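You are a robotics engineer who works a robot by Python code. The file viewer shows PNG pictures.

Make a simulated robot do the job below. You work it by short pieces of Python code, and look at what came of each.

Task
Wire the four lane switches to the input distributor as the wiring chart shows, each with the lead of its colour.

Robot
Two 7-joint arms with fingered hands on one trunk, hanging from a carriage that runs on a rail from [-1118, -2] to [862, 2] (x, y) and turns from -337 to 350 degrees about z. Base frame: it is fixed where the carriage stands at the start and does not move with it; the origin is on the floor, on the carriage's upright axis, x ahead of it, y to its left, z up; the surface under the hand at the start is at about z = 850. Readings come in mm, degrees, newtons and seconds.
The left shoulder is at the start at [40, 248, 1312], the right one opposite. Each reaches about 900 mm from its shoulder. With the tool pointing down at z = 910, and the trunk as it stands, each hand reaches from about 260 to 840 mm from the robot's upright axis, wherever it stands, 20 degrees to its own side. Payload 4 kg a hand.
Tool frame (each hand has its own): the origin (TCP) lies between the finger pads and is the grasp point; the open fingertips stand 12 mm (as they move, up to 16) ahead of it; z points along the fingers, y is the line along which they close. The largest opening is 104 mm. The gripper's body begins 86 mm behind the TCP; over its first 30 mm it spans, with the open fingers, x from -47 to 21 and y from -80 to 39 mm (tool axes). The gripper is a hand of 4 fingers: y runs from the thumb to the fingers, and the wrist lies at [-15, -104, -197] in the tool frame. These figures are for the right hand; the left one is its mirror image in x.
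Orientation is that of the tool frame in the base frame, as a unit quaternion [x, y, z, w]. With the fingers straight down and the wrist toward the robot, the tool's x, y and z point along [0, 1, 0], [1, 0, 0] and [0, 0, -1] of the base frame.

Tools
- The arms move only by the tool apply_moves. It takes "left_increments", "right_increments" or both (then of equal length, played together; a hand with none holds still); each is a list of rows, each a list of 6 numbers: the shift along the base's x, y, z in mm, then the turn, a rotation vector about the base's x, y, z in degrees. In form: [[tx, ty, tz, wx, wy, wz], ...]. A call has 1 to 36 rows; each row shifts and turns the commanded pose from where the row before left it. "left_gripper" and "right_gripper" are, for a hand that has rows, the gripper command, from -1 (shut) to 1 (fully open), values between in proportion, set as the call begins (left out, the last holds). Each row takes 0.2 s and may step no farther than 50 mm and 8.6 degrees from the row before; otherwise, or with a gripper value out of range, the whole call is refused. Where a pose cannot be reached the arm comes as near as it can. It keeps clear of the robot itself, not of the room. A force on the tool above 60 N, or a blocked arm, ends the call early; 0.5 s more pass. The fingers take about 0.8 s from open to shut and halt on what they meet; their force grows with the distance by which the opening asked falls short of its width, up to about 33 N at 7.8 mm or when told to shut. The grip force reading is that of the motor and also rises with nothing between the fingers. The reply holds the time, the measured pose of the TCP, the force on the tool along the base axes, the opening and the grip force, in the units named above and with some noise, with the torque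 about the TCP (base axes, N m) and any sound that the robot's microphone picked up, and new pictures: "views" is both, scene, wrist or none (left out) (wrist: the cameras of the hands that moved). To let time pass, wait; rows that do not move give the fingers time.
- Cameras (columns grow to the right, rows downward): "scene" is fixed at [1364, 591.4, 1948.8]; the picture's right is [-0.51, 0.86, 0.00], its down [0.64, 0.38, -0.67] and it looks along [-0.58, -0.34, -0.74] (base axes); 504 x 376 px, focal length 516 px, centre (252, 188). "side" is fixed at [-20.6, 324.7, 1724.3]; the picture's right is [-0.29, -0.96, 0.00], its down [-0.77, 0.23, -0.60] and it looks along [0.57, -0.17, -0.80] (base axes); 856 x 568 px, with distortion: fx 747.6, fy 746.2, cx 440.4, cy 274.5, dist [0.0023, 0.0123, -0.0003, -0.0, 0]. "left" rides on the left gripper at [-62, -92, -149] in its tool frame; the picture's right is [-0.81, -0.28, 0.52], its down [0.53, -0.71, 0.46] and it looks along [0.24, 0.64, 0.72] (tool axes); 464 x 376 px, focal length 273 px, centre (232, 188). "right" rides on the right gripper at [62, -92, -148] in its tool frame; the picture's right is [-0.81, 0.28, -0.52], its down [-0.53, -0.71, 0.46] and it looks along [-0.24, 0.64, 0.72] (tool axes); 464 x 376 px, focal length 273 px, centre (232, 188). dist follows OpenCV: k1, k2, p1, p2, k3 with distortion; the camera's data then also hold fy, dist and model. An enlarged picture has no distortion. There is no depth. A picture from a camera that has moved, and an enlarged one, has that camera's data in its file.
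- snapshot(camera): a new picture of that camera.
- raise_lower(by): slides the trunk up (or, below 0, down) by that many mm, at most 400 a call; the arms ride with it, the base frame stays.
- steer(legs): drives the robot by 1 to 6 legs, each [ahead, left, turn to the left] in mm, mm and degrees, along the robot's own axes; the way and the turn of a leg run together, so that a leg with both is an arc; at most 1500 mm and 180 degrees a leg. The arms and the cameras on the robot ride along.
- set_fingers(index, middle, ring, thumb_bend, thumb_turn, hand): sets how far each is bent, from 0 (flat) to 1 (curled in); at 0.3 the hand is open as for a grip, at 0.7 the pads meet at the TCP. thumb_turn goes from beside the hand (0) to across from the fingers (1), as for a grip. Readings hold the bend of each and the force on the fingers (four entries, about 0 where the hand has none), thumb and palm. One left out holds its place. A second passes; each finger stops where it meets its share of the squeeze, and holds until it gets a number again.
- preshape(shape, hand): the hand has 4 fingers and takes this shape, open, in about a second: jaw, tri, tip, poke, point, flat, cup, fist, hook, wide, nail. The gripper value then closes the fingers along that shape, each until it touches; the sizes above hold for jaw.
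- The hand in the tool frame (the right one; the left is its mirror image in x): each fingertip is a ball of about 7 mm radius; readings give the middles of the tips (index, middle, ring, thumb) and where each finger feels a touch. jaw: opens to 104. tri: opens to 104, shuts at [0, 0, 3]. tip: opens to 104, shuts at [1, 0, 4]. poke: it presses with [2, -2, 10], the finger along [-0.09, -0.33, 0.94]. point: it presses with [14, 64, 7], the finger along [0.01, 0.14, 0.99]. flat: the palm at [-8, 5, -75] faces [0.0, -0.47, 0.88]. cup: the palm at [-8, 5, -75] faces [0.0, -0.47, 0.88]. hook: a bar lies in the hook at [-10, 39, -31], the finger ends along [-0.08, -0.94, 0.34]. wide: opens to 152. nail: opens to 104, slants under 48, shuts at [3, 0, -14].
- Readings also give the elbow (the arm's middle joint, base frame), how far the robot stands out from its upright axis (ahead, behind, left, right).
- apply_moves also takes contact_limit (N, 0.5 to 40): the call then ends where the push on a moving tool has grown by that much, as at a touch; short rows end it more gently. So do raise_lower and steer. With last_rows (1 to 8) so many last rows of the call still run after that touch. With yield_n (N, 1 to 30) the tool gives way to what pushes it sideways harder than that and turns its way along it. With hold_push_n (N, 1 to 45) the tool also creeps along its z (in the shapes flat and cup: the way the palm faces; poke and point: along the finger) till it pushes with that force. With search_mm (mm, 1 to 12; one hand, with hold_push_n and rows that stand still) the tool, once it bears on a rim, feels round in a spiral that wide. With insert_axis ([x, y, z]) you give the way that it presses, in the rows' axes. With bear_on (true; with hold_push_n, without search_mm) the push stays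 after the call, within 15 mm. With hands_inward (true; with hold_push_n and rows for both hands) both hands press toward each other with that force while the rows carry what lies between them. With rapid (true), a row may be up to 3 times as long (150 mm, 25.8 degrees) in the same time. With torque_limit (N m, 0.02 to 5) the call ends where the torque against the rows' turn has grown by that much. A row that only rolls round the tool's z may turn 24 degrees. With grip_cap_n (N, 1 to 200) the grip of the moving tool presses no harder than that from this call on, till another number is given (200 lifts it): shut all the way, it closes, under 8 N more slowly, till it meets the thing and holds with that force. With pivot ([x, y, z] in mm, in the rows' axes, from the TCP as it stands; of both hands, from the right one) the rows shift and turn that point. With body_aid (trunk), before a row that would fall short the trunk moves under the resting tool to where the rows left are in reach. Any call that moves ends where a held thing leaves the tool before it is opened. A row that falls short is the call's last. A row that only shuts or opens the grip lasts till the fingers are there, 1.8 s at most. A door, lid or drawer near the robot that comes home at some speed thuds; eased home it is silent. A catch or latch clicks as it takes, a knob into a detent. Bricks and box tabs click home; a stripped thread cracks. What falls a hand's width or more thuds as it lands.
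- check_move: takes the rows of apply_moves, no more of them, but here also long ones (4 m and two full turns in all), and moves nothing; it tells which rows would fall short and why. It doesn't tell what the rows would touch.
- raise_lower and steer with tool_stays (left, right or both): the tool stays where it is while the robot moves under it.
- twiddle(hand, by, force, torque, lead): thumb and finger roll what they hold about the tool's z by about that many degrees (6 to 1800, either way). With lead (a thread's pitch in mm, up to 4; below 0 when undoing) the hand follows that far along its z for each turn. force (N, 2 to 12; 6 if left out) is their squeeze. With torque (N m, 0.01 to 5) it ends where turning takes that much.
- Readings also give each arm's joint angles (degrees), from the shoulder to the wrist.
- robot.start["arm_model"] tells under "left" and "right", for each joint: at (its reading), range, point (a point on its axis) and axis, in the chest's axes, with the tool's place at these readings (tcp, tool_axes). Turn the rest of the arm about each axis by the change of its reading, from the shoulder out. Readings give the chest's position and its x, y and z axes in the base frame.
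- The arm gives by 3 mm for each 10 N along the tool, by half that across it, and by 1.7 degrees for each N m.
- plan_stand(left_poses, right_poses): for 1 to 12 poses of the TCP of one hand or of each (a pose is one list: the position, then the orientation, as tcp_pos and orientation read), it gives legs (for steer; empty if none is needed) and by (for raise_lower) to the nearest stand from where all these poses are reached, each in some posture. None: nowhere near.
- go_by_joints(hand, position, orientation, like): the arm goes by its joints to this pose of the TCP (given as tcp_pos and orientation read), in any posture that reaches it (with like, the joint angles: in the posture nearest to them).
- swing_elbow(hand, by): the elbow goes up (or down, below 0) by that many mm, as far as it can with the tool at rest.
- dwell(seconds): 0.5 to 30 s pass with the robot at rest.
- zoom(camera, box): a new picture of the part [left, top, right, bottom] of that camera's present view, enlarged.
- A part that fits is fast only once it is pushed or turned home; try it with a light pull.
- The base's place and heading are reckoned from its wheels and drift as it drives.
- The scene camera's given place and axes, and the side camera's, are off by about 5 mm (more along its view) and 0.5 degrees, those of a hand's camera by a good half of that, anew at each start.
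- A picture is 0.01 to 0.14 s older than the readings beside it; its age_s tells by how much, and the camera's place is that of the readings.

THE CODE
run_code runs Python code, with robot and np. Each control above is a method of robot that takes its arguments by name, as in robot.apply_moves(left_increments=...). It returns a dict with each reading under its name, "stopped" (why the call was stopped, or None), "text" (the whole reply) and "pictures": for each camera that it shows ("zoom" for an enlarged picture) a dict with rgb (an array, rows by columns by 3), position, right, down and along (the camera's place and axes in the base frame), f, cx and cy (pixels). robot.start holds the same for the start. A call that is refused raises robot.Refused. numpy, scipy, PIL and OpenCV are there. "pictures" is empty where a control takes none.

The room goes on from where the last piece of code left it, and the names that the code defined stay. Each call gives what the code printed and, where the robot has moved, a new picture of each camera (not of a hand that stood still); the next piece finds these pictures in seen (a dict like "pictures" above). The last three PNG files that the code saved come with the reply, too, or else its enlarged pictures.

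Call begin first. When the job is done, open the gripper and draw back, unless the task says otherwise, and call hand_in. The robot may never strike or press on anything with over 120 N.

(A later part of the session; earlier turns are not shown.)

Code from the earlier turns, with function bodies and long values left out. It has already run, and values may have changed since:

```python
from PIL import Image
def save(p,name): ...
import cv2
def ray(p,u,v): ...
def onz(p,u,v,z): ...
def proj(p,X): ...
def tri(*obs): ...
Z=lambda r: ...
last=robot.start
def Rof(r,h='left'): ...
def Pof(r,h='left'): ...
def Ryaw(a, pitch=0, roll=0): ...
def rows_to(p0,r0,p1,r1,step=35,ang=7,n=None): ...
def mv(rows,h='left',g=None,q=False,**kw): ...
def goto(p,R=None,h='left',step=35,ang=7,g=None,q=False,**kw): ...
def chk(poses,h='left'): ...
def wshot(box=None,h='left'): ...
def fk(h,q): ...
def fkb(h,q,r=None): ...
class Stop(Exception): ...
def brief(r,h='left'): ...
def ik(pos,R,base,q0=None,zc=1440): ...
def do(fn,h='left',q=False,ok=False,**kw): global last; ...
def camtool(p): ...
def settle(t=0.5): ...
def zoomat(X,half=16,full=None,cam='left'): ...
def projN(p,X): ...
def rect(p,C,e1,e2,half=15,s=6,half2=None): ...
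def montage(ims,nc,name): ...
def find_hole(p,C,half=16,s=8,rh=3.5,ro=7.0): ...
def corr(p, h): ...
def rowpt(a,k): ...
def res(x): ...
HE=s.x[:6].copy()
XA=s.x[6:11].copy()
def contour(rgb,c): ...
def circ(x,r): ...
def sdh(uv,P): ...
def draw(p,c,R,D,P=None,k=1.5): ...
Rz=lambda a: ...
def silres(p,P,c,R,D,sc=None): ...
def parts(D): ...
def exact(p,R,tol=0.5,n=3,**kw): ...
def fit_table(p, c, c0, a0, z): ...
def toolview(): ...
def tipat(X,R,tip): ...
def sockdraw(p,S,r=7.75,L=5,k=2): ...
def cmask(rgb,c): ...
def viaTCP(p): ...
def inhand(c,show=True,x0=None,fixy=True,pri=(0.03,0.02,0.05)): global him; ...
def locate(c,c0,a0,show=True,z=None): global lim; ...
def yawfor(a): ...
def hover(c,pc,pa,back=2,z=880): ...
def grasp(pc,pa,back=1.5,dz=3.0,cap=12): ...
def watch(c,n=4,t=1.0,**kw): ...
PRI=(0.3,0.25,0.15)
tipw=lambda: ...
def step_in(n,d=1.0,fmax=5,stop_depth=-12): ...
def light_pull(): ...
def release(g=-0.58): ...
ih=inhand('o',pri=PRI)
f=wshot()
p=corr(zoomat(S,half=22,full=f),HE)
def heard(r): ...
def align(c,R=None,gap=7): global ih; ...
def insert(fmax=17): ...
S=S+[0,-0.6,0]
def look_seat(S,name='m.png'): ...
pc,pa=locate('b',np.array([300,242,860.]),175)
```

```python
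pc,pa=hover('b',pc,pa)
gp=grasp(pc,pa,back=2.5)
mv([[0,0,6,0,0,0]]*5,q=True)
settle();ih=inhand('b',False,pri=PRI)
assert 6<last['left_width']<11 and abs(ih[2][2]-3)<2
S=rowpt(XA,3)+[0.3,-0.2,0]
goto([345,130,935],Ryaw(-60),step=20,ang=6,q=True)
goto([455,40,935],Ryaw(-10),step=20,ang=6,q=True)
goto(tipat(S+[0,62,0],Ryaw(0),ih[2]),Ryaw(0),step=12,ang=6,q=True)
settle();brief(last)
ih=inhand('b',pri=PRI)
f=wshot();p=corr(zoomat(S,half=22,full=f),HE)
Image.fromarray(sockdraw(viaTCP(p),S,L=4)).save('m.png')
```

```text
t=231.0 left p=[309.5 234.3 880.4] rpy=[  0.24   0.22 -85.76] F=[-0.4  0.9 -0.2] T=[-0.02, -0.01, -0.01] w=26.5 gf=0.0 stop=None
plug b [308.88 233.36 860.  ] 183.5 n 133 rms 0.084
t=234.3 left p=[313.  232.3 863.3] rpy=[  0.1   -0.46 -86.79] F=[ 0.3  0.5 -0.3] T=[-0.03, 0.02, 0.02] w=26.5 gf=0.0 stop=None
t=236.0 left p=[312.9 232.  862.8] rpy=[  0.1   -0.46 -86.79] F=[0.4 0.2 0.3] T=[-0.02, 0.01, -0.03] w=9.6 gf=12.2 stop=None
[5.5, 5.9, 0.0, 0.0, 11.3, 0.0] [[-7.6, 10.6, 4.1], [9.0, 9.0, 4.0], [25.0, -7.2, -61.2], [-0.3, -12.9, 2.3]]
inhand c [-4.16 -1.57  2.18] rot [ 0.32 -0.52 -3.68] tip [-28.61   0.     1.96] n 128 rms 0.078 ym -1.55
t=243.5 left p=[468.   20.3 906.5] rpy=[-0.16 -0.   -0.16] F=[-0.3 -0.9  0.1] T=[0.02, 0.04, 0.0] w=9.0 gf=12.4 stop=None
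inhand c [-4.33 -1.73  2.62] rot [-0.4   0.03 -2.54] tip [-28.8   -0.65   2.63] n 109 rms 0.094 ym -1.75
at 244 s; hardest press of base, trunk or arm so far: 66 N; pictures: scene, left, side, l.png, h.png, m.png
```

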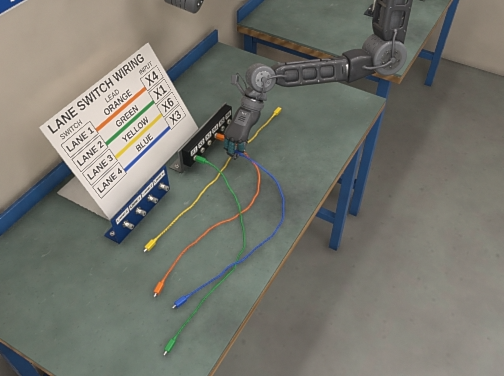

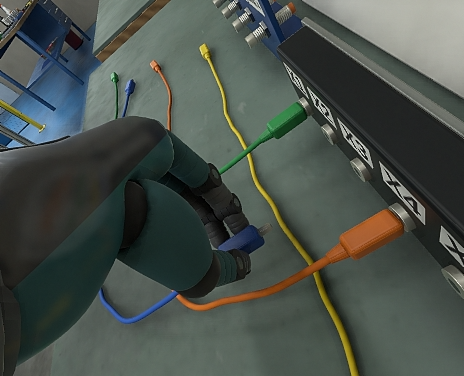

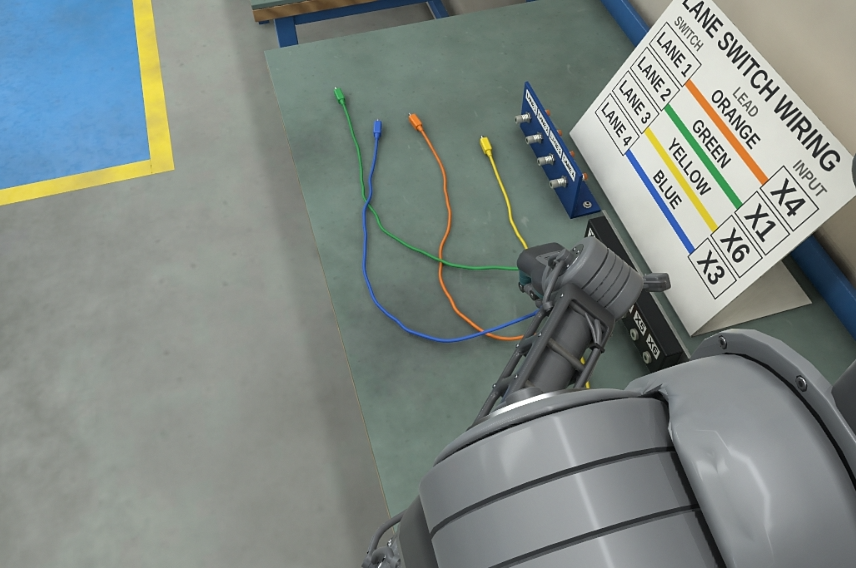

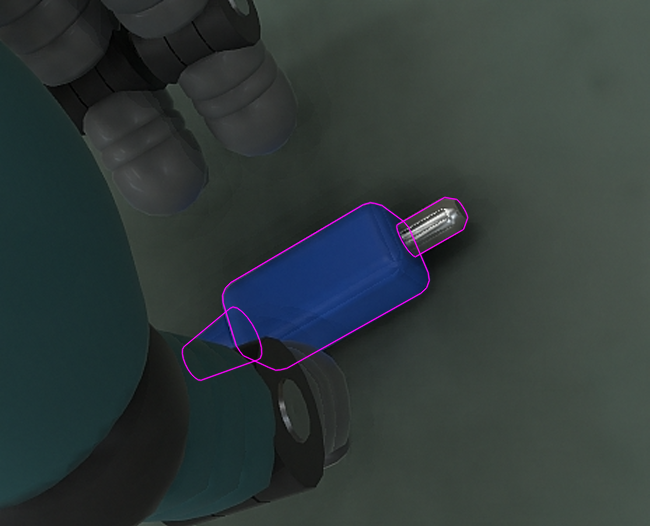

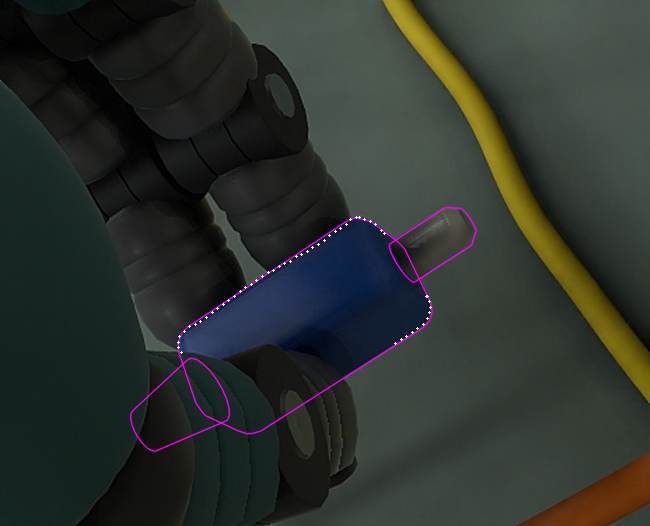

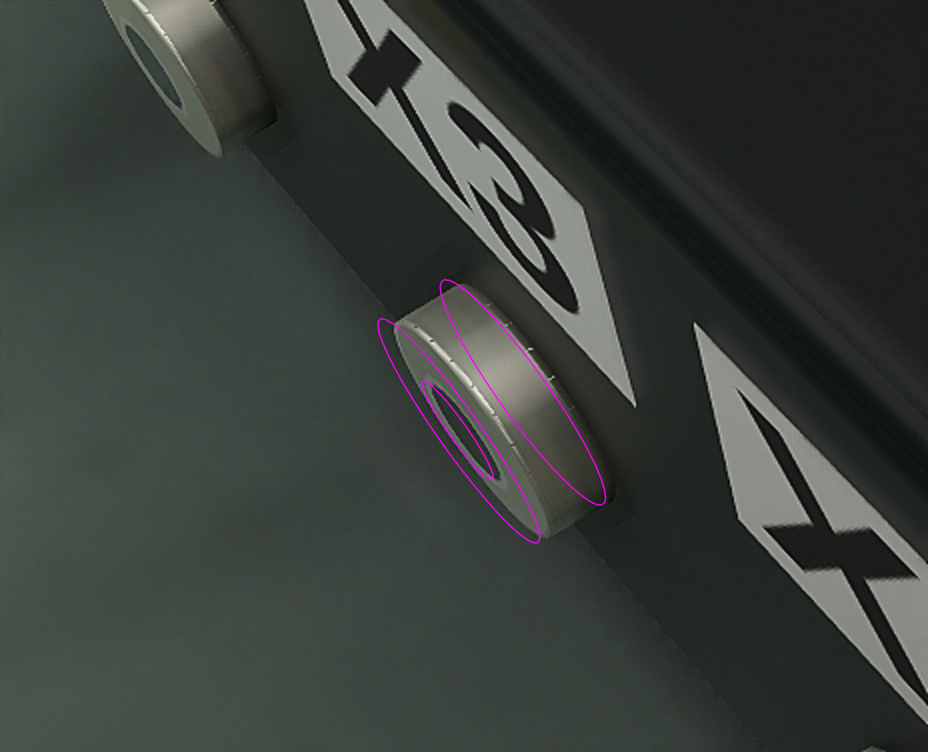

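```python
S=S+[-0.4,-0.2,0]
align('b',Ryaw(-1.5))
ok=insert()
print(last['left_touch'] if 'left_touch' in last else '')
```

```text
inhand c [-4.37 -1.73  2.46] rot [-0.43 -0.25 -2.62] tip [-28.84  -0.61   2.35] n 120 rms 0.07 ym -1.75
t=246.9 left p=[469.8 -31.3 905.6] rpy=[ 0.49  0.01 -1.46] F=[ 0.7 -0.1  0.4] T=[0.03, -0.01, 0.01] w=9.3 gf=11.8 stop=None
tip-S [-0.22  9.28 -0.87]
 tip-S [-0.62  5.38 -1.17] F [ 1.  -0.3 -0.7] ff [4.5, 6.8] 11.1 []
 tip-S [ 0.58  3.58 -0.47] F [-0.4 -0.7 -0.1] ff [4.4, 6.8] 11.2 []
 tip-S [-0.02  1.48 -0.27] F [ 0.1 -0.1 -0.7] ff [4.4, 6.7] 11.2 []
 tip-S [-0.62  0.08 -0.27] F [ 0.3 -0.8 -0.2] ff [4.3, 6.7] 11.3 []
 tip-S [-0.02  0.38 -1.47] F [-0.6  0.8  0. ] ff [4.5, 6.8] 11.3 []
 tip-S [-0.42 -1.33 -0.73] F [0.6 1.6 0.7] ff [4.9, 7.0] 11.2 []
 tip-S [-0.72 -2.32  1.03] F [-0.3  3.   0.9] ff [5.1, 7.1] 11.2 []
 tip-S [-0.22 -3.32 -0.87] F [1.3 4.  0.1] ff [4.9, 7.3] 11.4 []
 tip-S [ 0.2  -2.53 -0.4 ] F [0.4 5.  0.7] ff [5.3, 6.4] 10.7 []
 tip-S [ 1.18 -6.13 -1.78] F [1.7 6.6 0.3] ff [5.4, 6.2] 10.5 []
 tip-S [ 0.78 -5.83 -0.88] F [0.8 6.8 0.1] ff [5.0, 6.4] 10.5 []
 tip-S [ 0.68 -6.22 -1.16] F [ 0.9  8.5 -0.1] ff [5.6, 6.2] 10.7 []
 tip-S [ 0.36 -6.83  0.78] F [ 1.   9.1 -0.5] ff [5.5, 6.4] 10.7 []
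 tip-S [ 1.16 -8.83 -0.52] F [1.8 9.7 1.5] ff [5.6, 6.4] 10.6 []
 tip-S [ 1.76 -8.03 -0.42] F [ 0.3 12.8  0.8] ff [5.5, 6.2] 10.4 []
 tip-S [  0.77 -11.52  -0.86] F [1.1 9.5 1.2] ff [6.0, 6.0] 9.9 ['heard: snap']
 home [  0.87 -11.72  -0.86] [0.9, 10.1, 0.4] []
[[-9.0, 6.3, 2.9], [9.7, 3.7, 3.3], None, [1.6, -8.2, 3.5]]
at 259 s; hardest press of base, trunk or arm so far: 66 N; pictures: scene, left, side, h.png
```

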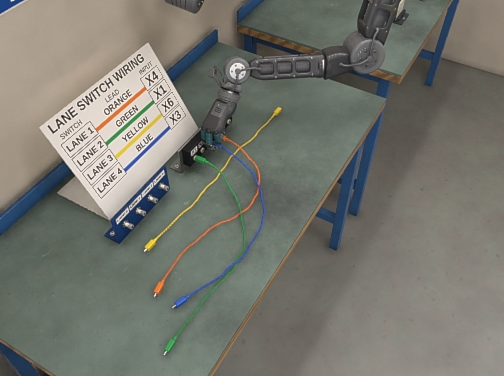

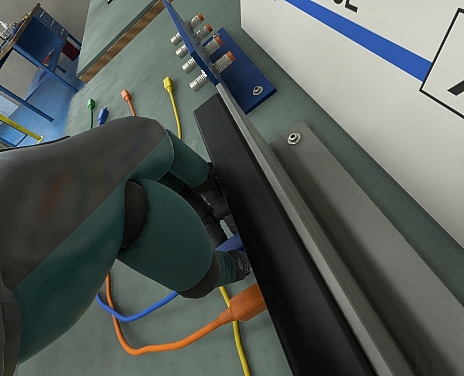

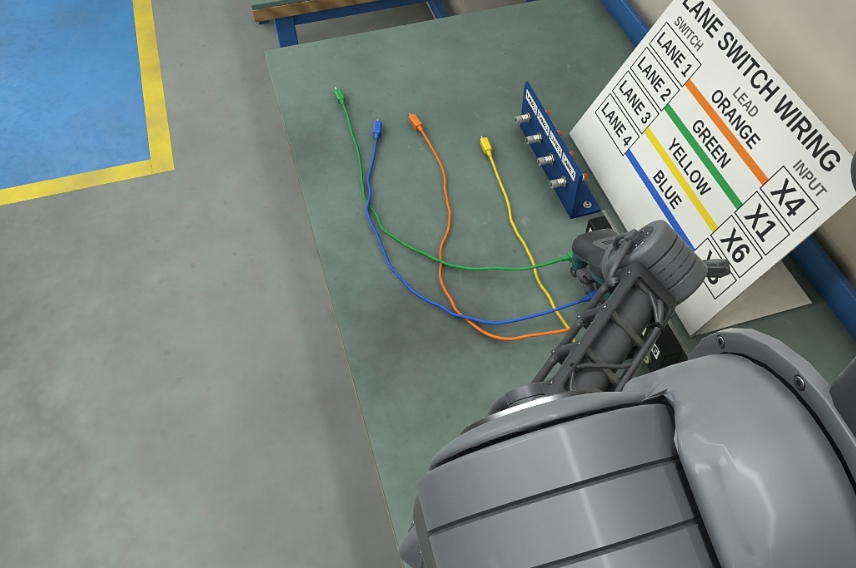

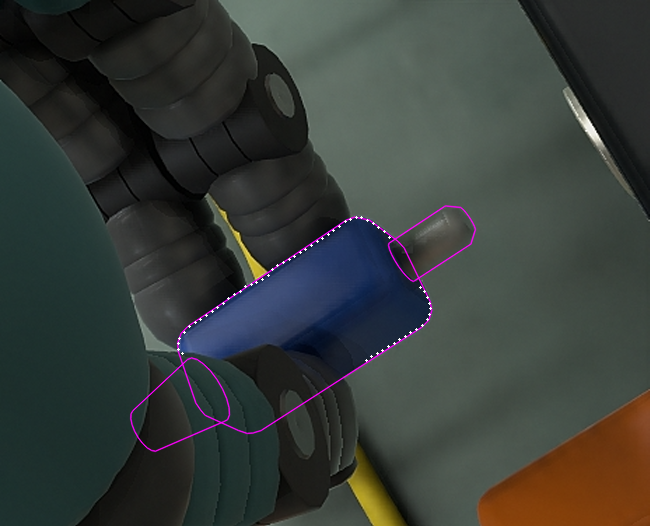

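```python
light_pull();release(-0.64)
look_seat(S)
goto([300,30,960],Ryaw(-80),g=-0.45,q=True)
goto([200,-5,895],Ryaw(-90),q=True);settle()
pc,pa=locate('y',np.array([185,-10,860.]),180)
print(last['left_joint angles'],last['left_elbow'])
```

```text
pull: tip-S [  0.39 -11.53   0.65] F [ 1.98  3.92 -0.01] []
  pull: tip-S [  0.49 -11.44   0.59] F [0.9  3.14 0.21] []
  pull: tip-S [  0.39 -11.24   0.69] F [ 1.93  1.62 -0.27] []
  pull: tip-S [  0.67 -11.24   1.23] F [ 1.74 -0.42 -1.14] []
  pull: tip-S [  0.47 -11.04   1.43] F [ 1.69 -1.87 -1.58] []
  pull: tip-S [  0.31 -10.84   1.37] F [ 1.35 -3.63 -0.89] []
t=268.3 left p=[469.8 -51.4 907. ] rpy=[ 0.09 -0.4  -1.46] F=[ 0.3 -1.2 -0.8] T=[-0.02, 0.0, -0.01] w=18.3 gf=0.0 stop=None
[0.0, 0.0, 0.0, 0.1, 0.0, 0.0] [[-9.0, 15.9, 4.1], [8.6, 16.0, 4.5], [24.4, -7.1, -56.1], [0.1, -17.0, 2.8]]
t=269.6 left p=[469.2 -48.5 926.5] rpy=[ 0.09 -0.4  -1.46] F=[-0.9  0.1 -1. ] T=[-0.01, 0.02, 0.01] w=18.3 gf=0.1 stop=None
t=270.7 left p=[468.2 -24.8 956.8] rpy=[ 0.09 -0.4  -1.46] F=[-0.3 -0.2  0. ] T=[0.01, -0.03, -0.03] w=18.3 gf=0.0 stop=None
plug y [197.49   9.54 860.  ] 178.1 n 118 rms 0.083
[11.3, 38.9, -73.9, 115.6, 34.2, -46.1, -21.2] [110.8, 425.4, 1175.2]
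at 276 s; hardest press of base, trunk or arm so far: 66 N; pictures: scene, left, side, m.png, l.png
```

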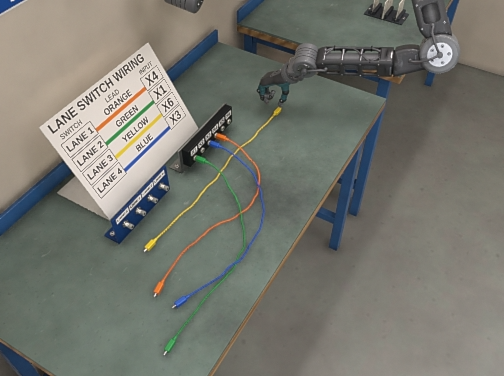

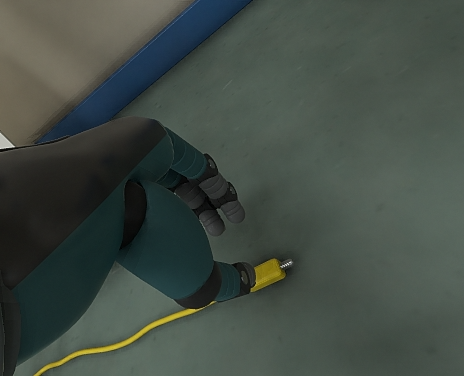

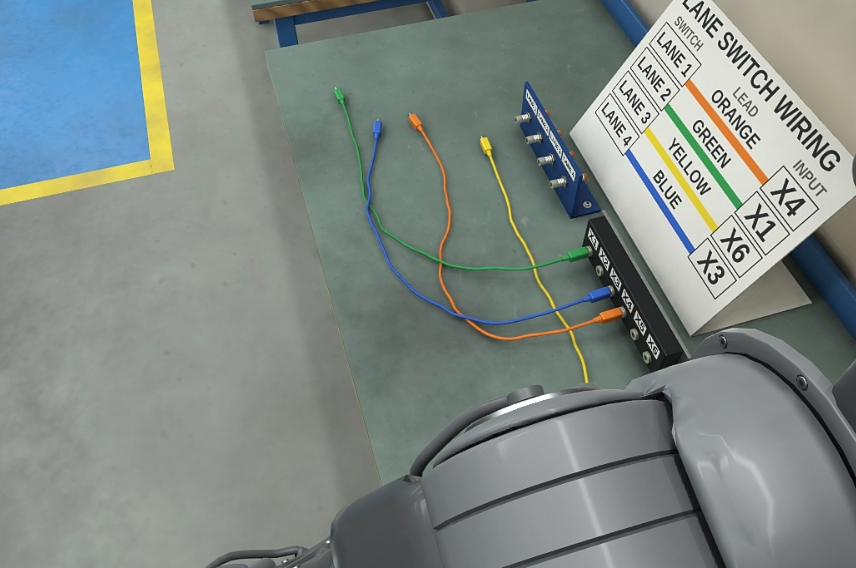

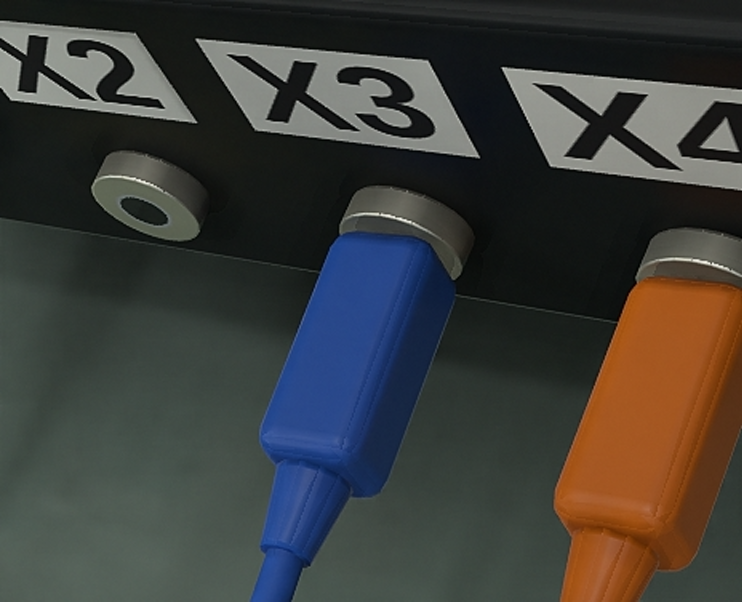

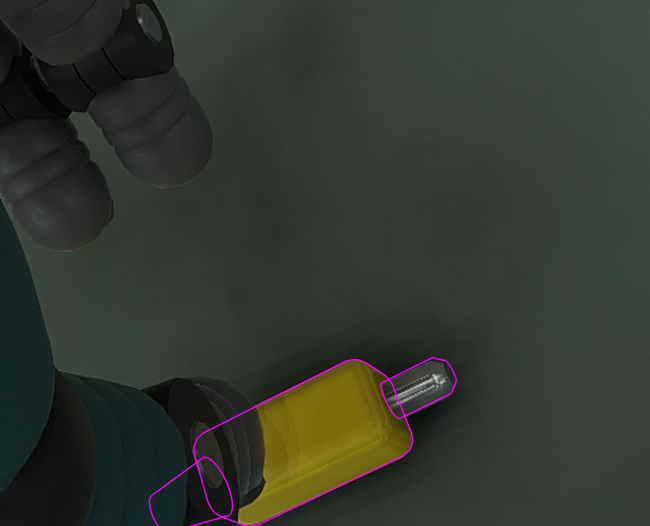

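```python
pc,pa=hover('y',pc,pa)
gp=grasp(pc,pa,back=1.8)
mv([[0,0,6,0,0,0]]*5,q=True)
settle();ih=inhand('y',False,pri=PRI)
assert 6<last['left_width']<11 and abs(ih[2][2]-3)<2
S=rowpt(XA,6)+[0.2,-0.3,0]
goto([240,20,915],Ryaw(-42),step=20,ang=6,q=True)
goto(tipat(S+[0,62,0],Ryaw(0),ih[2]),Ryaw(0),step=20,ang=6,q=True)
settle();brief(last)
ih=inhand('y',pri=PRI)
f=wshot();p=corr(zoomat(S,half=22,full=f),HE)
Image.fromarray(sockdraw(viaTCP(p),S,L=4)).save('m.png')
```

```text
t=277.4 left p=[199.3   9.1 879.1] rpy=[  0.    -0.23 -92.06] F=[0.9 0.3 0.6] T=[-0.03, 0.01, 0.03] w=28.1 gf=0.0 stop=None
plug y [196.12   8.96 860.  ] 176.7 n 127 rms 0.091
t=280.6 left p=[198.6   7.8 862.5] rpy=[  0.01  -0.23 -93.44] F=[ 0.7  0.2 -0.1] T=[0.02, 0.03, 0.0] w=28.1 gf=0.1 stop=None
t=282.7 left p=[198.5   7.4 862.9] rpy=[  0.01  -0.23 -93.44] F=[0.1 0.5 0.1] T=[0.01, -0.01, 0.05] w=9.0 gf=11.8 stop=None
[5.8, 5.0, 0.1, 0.0, 10.9, 0.0] [[-9.3, 9.3, 4.7], [9.3, 9.8, 4.6], [24.5, -6.2, -65.1], [0.0, -12.4, 3.1]]
inhand c [-0.54 -1.42  2.93] rot [ 0.15  0.24 -0.24] tip [-25.04  -1.32   3.03] n 118 rms 0.066 ym -1.42
t=289.2 left p=[362.   17.4 907.2] rpy=[ 0.16  0.16 -0.08] F=[0.6 0.1 0.3] T=[0.04, 0.01, 0.02] w=8.1 gf=11.7 stop=None
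inhand c [-1.26 -1.77  2.45] rot [-0.05  0.14 -1.04] tip [-25.75  -1.32   2.51] n 116 rms 0.07 ym -1.77
at 289 s; hardest press of base, trunk or arm so far: 66 N; pictures: scene, left, side, l.png, h.png, m.png
```

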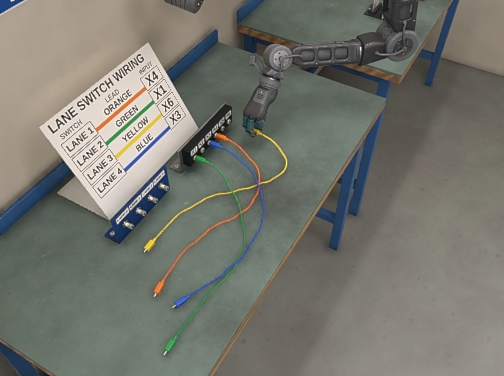

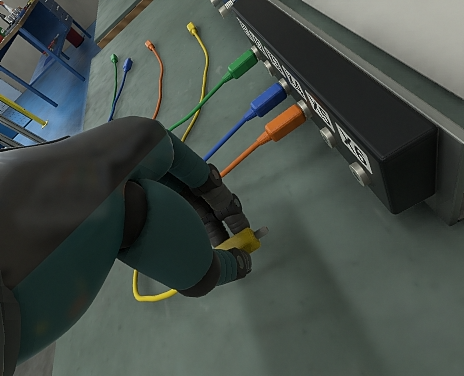

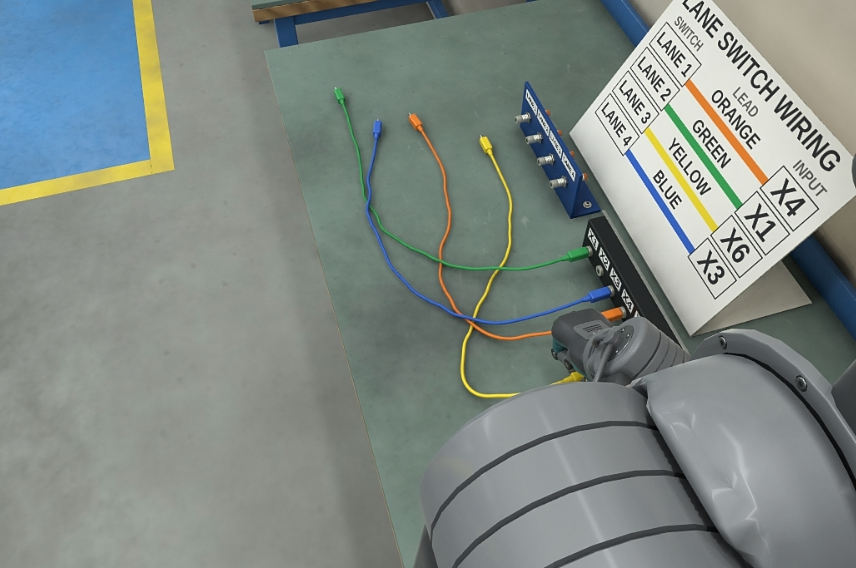

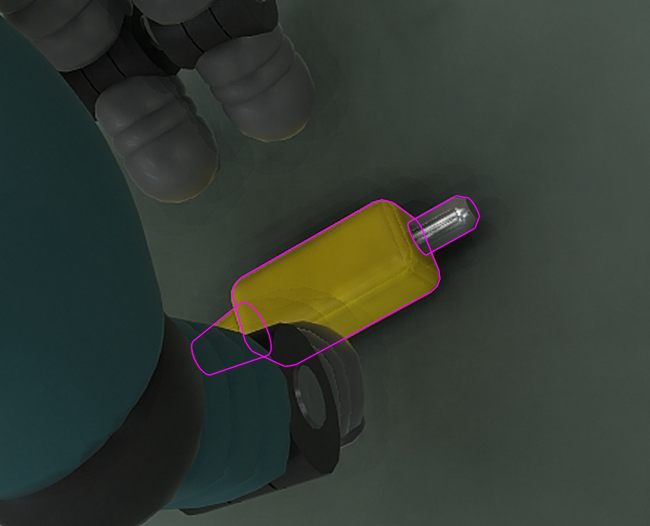

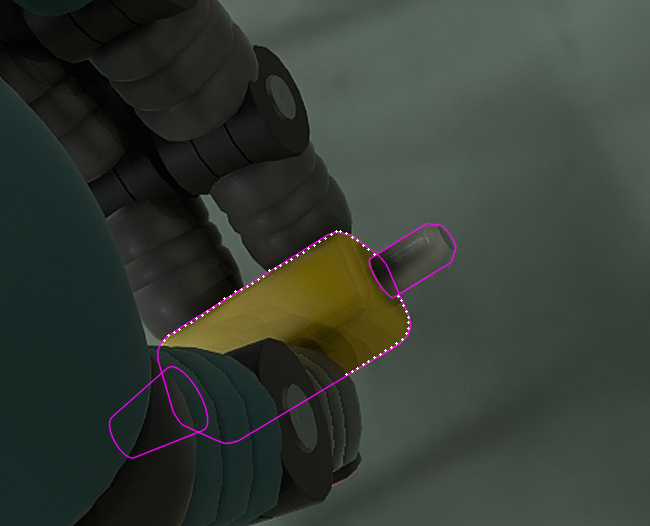

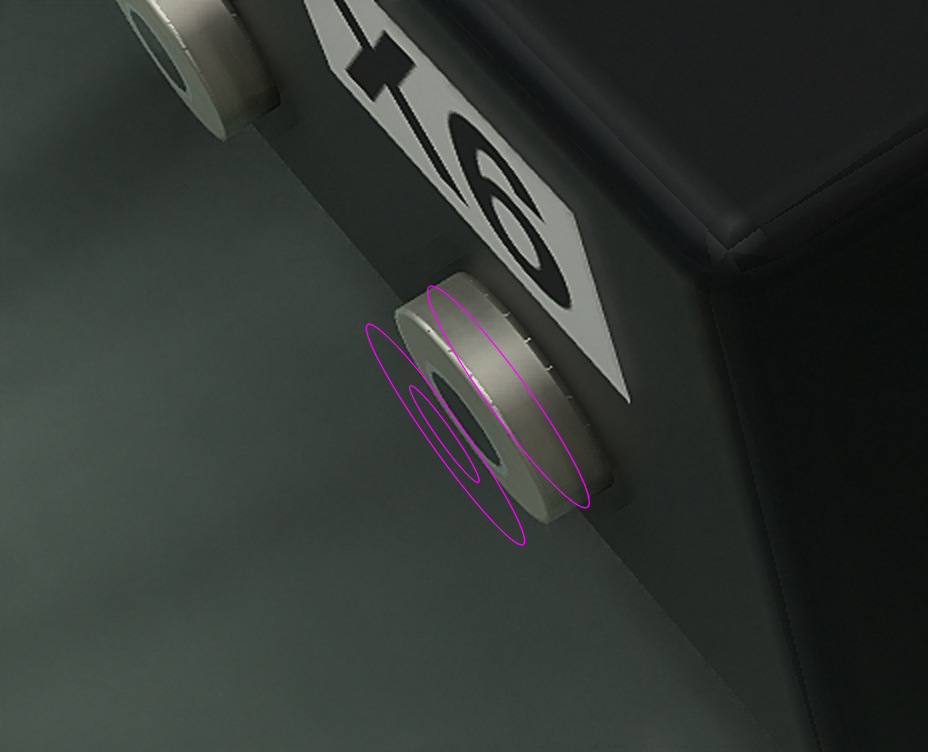

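```python
print(onz(viaTCP(p),467/2,418/2,903.9),onz(p,467/2,418/2,903.9),S)
S=S+[0.2,-0.7,0]
align('y',Ryaw(-0.5))
ok=insert()
if ok:
    light_pull();release();look_seat(S)
```

```text
[360.78 -70.49 903.9 ] [361.69 -69.46 903.9 ] [360.67 -68.94 903.88]
inhand c [-1.28 -1.76  2.41] rot [-0.3   0.2  -1.23] tip [-25.78  -1.23   2.5 ] n 115 rms 0.07 ym -1.77
t=292.7 left p=[362.  -37.2 906.6] rpy=[-0.08 -0.08 -0.49] F=[-0.3 -0.4 -0.5] T=[-0.02, 0.01, 0.01] w=8.9 gf=12.3 stop=None
tip-S [-0.32  6.68  0.26]
 tip-S [-0.82  5.18 -0.74] F [-0.3  0.3 -0.3] ff [5.7, 5.5] 11.3 []
 tip-S [-0.42  2.38  0.06] F [ 0.   0.4 -0.2] ff [5.7, 5.6] 11.2 []
 tip-S [0.48 0.58 0.16] F [-0.5  0.6  0.3] ff [5.6, 5.6] 11.3 []
 tip-S [ 0.19  0.07 -0.4 ] F [ 1.1  0.3 -0.4] ff [6.4, 5.5] 11.0 []
 tip-S [ 0.89 -0.72 -0.38] F [ 0.   1.3 -1.1] ff [6.0, 5.5] 10.7 []
 tip-S [ 1.12 -2.11  0.19] F [-0.2  4.2 -0.8] ff [6.4, 5.6] 10.7 []
 tip-S [ 0.29 -2.52  0.69] F [ 2.2  4.9 -0.8] ff [6.3, 5.7] 10.7 []
 tip-S [ 0.89 -3.72 -0.31] F [0.9 5.3 0.5] ff [5.7, 5.9] 10.9 []
 tip-S [ 0.69 -4.21 -0.49] F [-0.2  5.8  0.7] ff [6.2, 5.7] 11.1 []
 tip-S [ 1.09 -5.91 -0.09] F [0.7 8.3 0.6] ff [6.0, 5.9] 11.2 []
 tip-S [ 0.89 -6.31 -0.19] F [1.  9.3 1. ] ff [6.4, 5.9] 11.0 []
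 tip-S [ 1.73 -6.51 -1.66] F [-0.8 10.3  1.2] ff [5.6, 6.3] 11.5 []
 tip-S [ 1.3  -6.51 -1.66] F [ 0.3 11.5  1.3] ff [5.9, 5.8] 11.4 []
 tip-S [ 1.27 -6.81 -1.36] F [ 1.2 12.5  1.2] ff [5.6, 5.9] 11.4 []
 tip-S [  0.6  -10.02  -0.64] F [ 0.5 11.7  0.9] ff [9.1, 5.2] 11.4 ['heard: snap']
 home [  0.54 -10.43  -0.75] [-0.5, 13.1, 0.8] []
  pull: tip-S [ 0.15 -9.83 -0.6 ] F [-0.36  7.44  0.72] []
  pull: tip-S [ 0.42 -9.94 -0.36] F [0.14 5.17 0.56] []
  pull: tip-S [ 0.22 -9.94 -0.56] F [ 0.2   3.34 -0.57] []
  pull: tip-S [ 0.29 -9.74 -0.53] F [-0.17  1.6  -0.28] []
  pull: tip-S [-0.01 -9.54 -0.43] F [ 0.66 -0.82 -0.4 ] []
  pull: tip-S [ 0.55 -9.04 -0.25] F [-0.09 -2.44  0.14] []
t=313.6 left p=[362.3 -54.4 905.5] rpy=[-0.4  -0.08 -0.32] F=[-0.2 -0.2  0.5] T=[0.02, 0.0, -0.01] w=22.2 gf=0.0 stop=None
[0.1, 0.1, 0.0, 0.1, 0.0, 0.0] [[-8.3, 17.0, 3.6], [8.9, 18.6, 4.3], [24.8, -7.5, -56.5], [-0.7, -18.9, 2.9]]
t=315.0 left p=[362.  -51.8 926.6] rpy=[-0.4  -0.08 -0.32] F=[-0.4 -0.6 -0.2] T=[0.03, 0.03, 0.06] w=22.2 gf=0.0 stop=None
t=316.0 left p=[362.8 -26.3 956.8] rpy=[-0.32 -0.16 -0.32] F=[ 0.1  0.4 -0.1] T=[-0.02, -0.01, 0.02] w=22.2 gf=0.0 stop=None
at 318 s; hardest press of base, trunk or arm so far: 66 N; pictures: scene, left, side, h.png, m.png
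```

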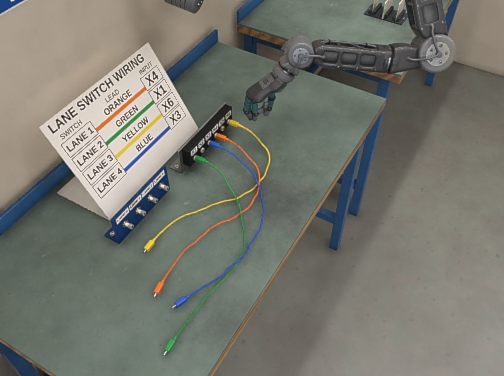

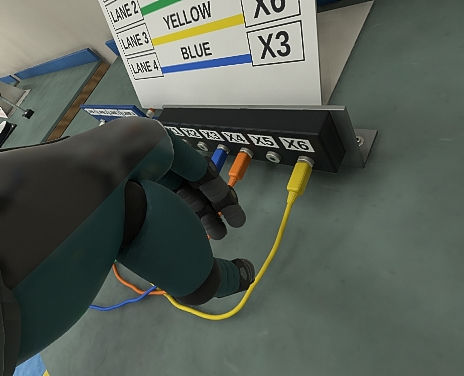

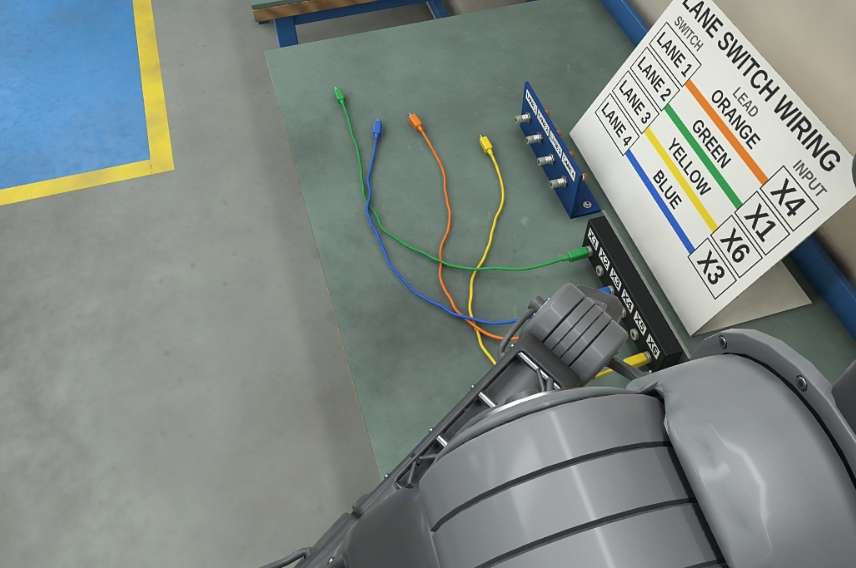

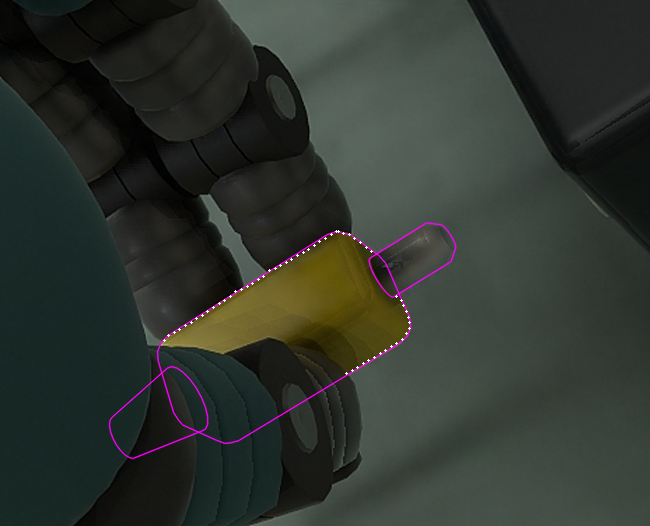

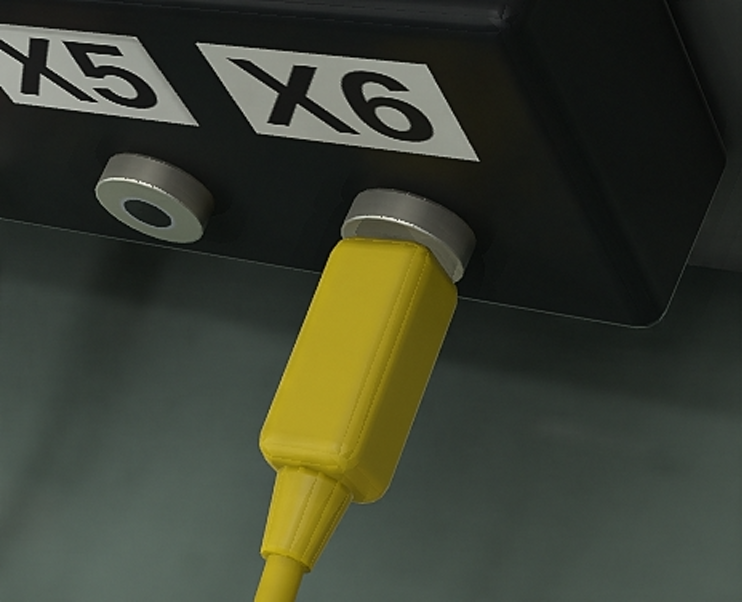

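```python
sc=seen['scene'];sd=seen['side']
o,d=ray(sc,149,43);print('chart top',o+d*(400-o[0])/d[0]);o,d=ray(sc,40,126);print(o+d*(813-o[0])/d[0])
far={}
for c,a,b in [('y',(487,146),(484,136)),('o',(415,122),(409,113)),('b',(377,128),(379,119)),('g',(340,97),(336,88))]:
    A=onz(sd,*a,860);B=onz(sd,*b,860);far[c]=(A,np.degrees(np.arctan2(*(B-A)[1::-1])));print(c,far[c])
for bx in (480,540,600):
    print('base',bx)
    for pos,y in [(far[c][0]+[0,0,3],far[c][1]+90) for c in 'yobg']+[((826,-45,907),0),((676,-45,907),0),((676,20,907),0)]:
        print('  ',np.array(pos),round(y),*ik(pos,Ryaw(y),(bx,0)))
```

```text
chart top [ 400.   -318.9  1133.61]
[ 813.   -324.31 1129.62]
y (array([824.41, -14.59, 860.  ]), np.float64(-7.237635618254702))
o (array([915.34,  83.16, 860.  ]), np.float64(8.307506623727063))
b (array([919.77, 148.5 , 860.  ]), np.float64(-22.830987775478956))
g (array([1015.59,  191.01,  860.  ]), np.float64(3.4384193147468656))
base 480
   [824.41 -14.59 863.  ] 83 [   7.09  -13.31  -48.85   68.13  -30.76 -108.04  130.56] 0.0 [ 578.38  151.02 1134.51]
   [915.34  83.16 863.  ] 98 [  17.9    -8.35  -37.28   61.89  -21.84 -107.51  133.41] 0.0 [ 641.13  182.72 1144.67]
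   [919.77 148.5  863.  ] 67 [  6.31   4.79 -36.63  82.95 -28.42 -93.77 103.07] 0.0 [ 580.22  257.05 1119.85]
   [1015.59  191.01  863.  ] 93 [ 30.01  -0.38 -34.41  50.11 -14.92 -96.06 122.39] 0.0 [ 704.2   228.72 1171.89]
   [826 -45 907] 0 [  1.75   9.47 -59.96 100.38 -26.55 -75.32  64.01] 0.0 [ 545.28  275.36 1116.23]
   [676 -45 907] 0 [-16.68  13.44 -66.91 109.89 -44.79 -77.27  70.66] 0.0 [ 439.07  296.11 1127.97]
   [676  20 907] 0 [-18.28  24.65 -64.26 118.09 -41.3  -74.92  72.06] 0.0 [ 436.53  358.39 1144.86]
base 540
   [824.41 -14.59 863.  ] 83 [  -5.36  -14.2   -46.64   76.49  -42.11 -107.54  128.32] 0.0 [ 572.17  146.97 1130.38]
   [915.34  83.16 863.  ] 98 [   4.24  -10.51  -32.12   74.82  -34.77 -108.57  128.79] 0.0 [ 629.36  172.96 1126.82]
   [919.77 148.5  863.  ] 67 [ -3.75   5.84 -36.11  92.63 -33.49 -94.93 103.09] 0.0 [ 583.55  263.24 1114.48]
   [1015.59  191.01  863.  ] 93 [  15.62   -0.74  -26.83   68.34  -26.1  -100.7   117.75] 0.0 [ 693.74  230.16 1135.15]
   [826 -45 907] 0 [ -6.76  10.63 -61.52 105.52 -34.12 -76.07  65.29] 0.0 [ 556.44  281.52 1116.68]
   [676 -45 907] 0 [-22.53  15.13 -70.97 110.54 -52.09 -77.96  75.33] 0.0 [ 466.34  304.85 1139.87]
   [676  20 907] 0 [-23.38  26.74 -69.21 118.76 -49.11 -76.09  77.7 ] 0.0 [ 469.89  368.55 1157.85]
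base 600
   [824.41 -14.59 863.  ] 83 [ -15.99  -14.08  -47.2    82.46  -49.68 -106.26  128.73] 0.0 [ 574.91  147.42 1137.04]
   [915.34  83.16 863.  ] 98 [  -7.29  -11.3   -31.68   84.6   -42.26 -108.15  127.28] 0.0 [ 626.    168.82 1124.27]
   [919.77 148.5  863.  ] 67 [-16.62   2.2  -31.84 100.29 -43.38 -91.38 100.2 ] 0.0 [ 572.15  244.48 1121.29]
   [1015.59  191.01  863.  ] 93 [   2.79   -3.63  -21.48   81.52  -36.05 -101.11  113.27] 0.0 [ 684.36  216.44 1118.73]
   [826 -45 907] 0 [-13.92  12.33 -64.63 108.88 -41.41 -76.67  68.33] 0.0 [ 575.11  290.39 1123.43]
   [676 -45 907] 0 [-27.57  16.48 -75.26 109.38 -59.12 -78.97  80.82] 0.0 [ 499.02  311.79 1153.14]
   [676  20 907] 0 [-27.15  28.36 -74.99 117.56 -56.47 -78.08  84.11] 0.0 [ 510.34  376.22 1169.77]
at 318 s; hardest press of base, trunk or arm so far: 66 N; pictures: none, as the robot has not moved
```

```python
goto([330,110,1010],Ryaw(0),g=-0.45,q=True)
r=do(robot.steer,legs=[[520,0,0.9]],contact_limit=15)
print(r['robot x, y, heading'],r['right_elbow'],r['stands out'],r['chest position'])
```

```text
t=330.6 left p=[ 851.4  114.  1010.8] rpy=[-0.08  0.08  0.65] F=[0.  0.6 1.2] T=[0.03, 0.01, 0.01] w=28.1 gf=0.2 stop=None
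[524.0, 0.6, -0.6] [825.3, -232.3, 1247.4] [621.0, 94.0, 483.0, 307.0] [522.8, 0.5, 1436.4]
at 331 s; hardest press of base, trunk or arm so far: 66 N; pictures: scene, right, left, side
```

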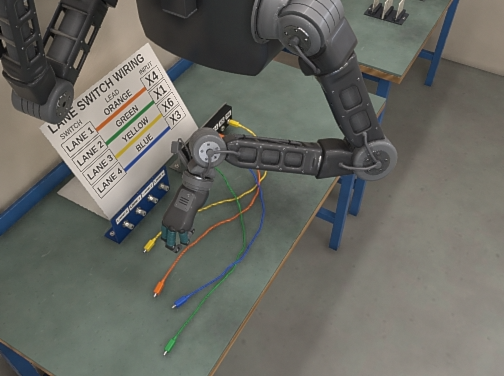

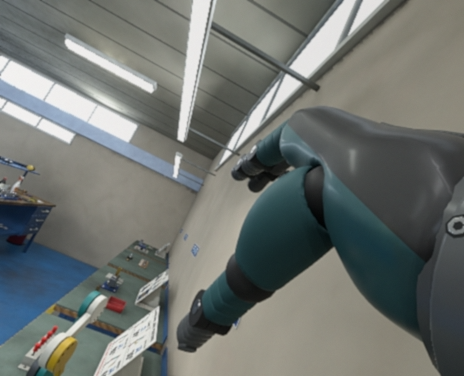

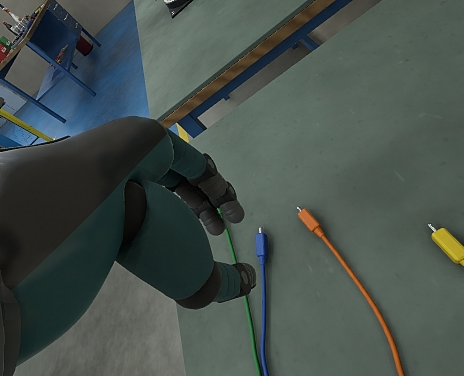

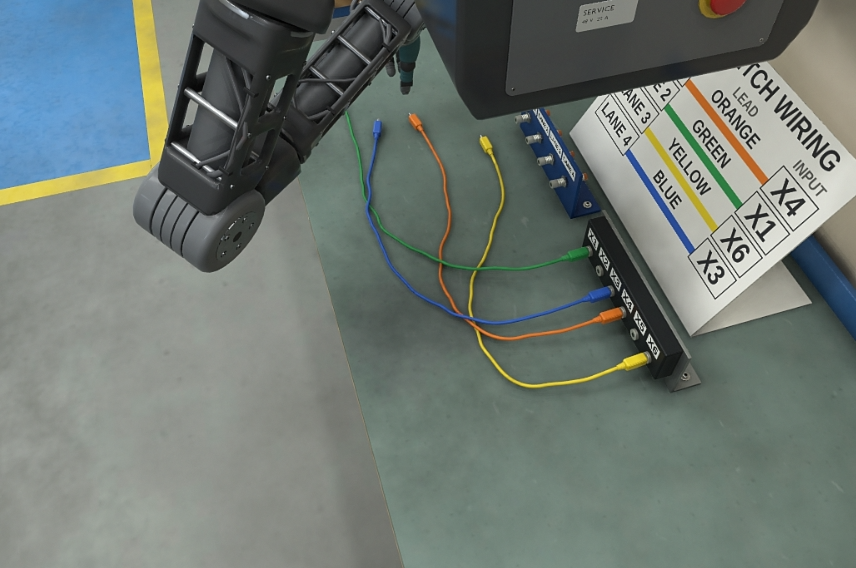

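```python
LS={i+1:np.array([826-50*i,-68.,903.]) for i in range(4)}
lcal=[];lf=[]
for pos,y in [((700,90,925),-5),((740,70,915),-45),((850,50,920),-85)]:
    goto(pos,Ryaw(y),q=True);r=settle();brief(r)
    f=wshot();lf.append(f)
    for k,X in LS.items():
        p=zoomat(X,half=18,full=f)
        if p is not None: lcal.append((len(lf)-1,k,corr(p,HE)))
montage([f['rgb'] for f in lf],3,'f.png')
ims=[];lobs=[]
for vi,k,p in lcal:
    X,scv,rad,im=find_hole(p,LS[k],half=14,s=8,ro=6.3);cv2.putText(im,f'{vi}:{k}',(2,14),0,0.5,(255,255,0),1);ims.append(im)
    print(vi,k,X,round(scv),round(rad,2))
    if scv>25: lobs.append((vi,k,p,proj(p,X)))
montage(ims,4,'m.png')
for k in LS:
    o=[(p,*uv) for vi,kk,p,uv in lobs if kk==k]
    if len(o)>1: print(k,*tri(*o),'tcp',*tri(*[(viaTCP(p),u,v) for p,u,v in o]))
```

```text
t=332.7 left p=[699.   89.  926.1] rpy=[ 0.01 -0.16 -4.94] F=[-0.5  0.  -0.3] T=[0.0, -0.04, 0.01] w=28.2 gf=0.0 stop=None
t=334.8 left p=[741.3  71.9 914.9] rpy=[ -0.02   0.26 -44.97] F=[-1.  -0.7 -0.8] T=[-0.01, 0.01, -0.01] w=28.2 gf=0.0 stop=None
t=336.9 left p=[847.7  48.8 920.1] rpy=[  0.11  -0.01 -84.96] F=[ 0.2 -0.7  0.1] T=[-0.01, 0.0, 0.02] w=28.2 gf=0.1 stop=None
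0 1 [824.12 -68.   905.55] 50 3.24
0 2 [774.55 -68.   905.69] 65 3.24
0 3 [725.01 -68.   905.82] 64 3.25
1 1 [823.7  -68.   905.86] 65 3.24
1 2 [773.99 -68.   905.83] 75 3.25
1 3 [724.26 -68.   905.78] 83 3.24
1 4 [674.5  -68.   905.87] 80 3.25
2 1 [825.55 -68.   903.49] 81 3.26
2 2 [775.76 -68.   903.35] 89 3.24
2 3 [726.02 -68.   903.19] 74 3.25
2 4 [676.35 -68.   903.15] 73 3.25
1 [825.76 -68.93 903.87] [0.33 0.78 0.88] tcp [826.5  -68.85 904.  ] [0.88 1.03 0.47]
2 [775.87 -69.07 903.69] [0.48 0.83 0.94] tcp [776.24 -68.67 904.09] [0.92 0.99 0.53]
3 [725.94 -69.29 903.4 ] [0.64 0.94 0.97] tcp [726.15 -68.55 904.11] [0.95 0.9  0.59]
4 [675.33 -70.94 901.79] [0.81 0.81] tcp [676.34 -66.82 905.08] [0.02 0.02]
at 337 s; hardest press of base, trunk or arm so far: 66 N; pictures: scene, left, side, f.png, m.png
```

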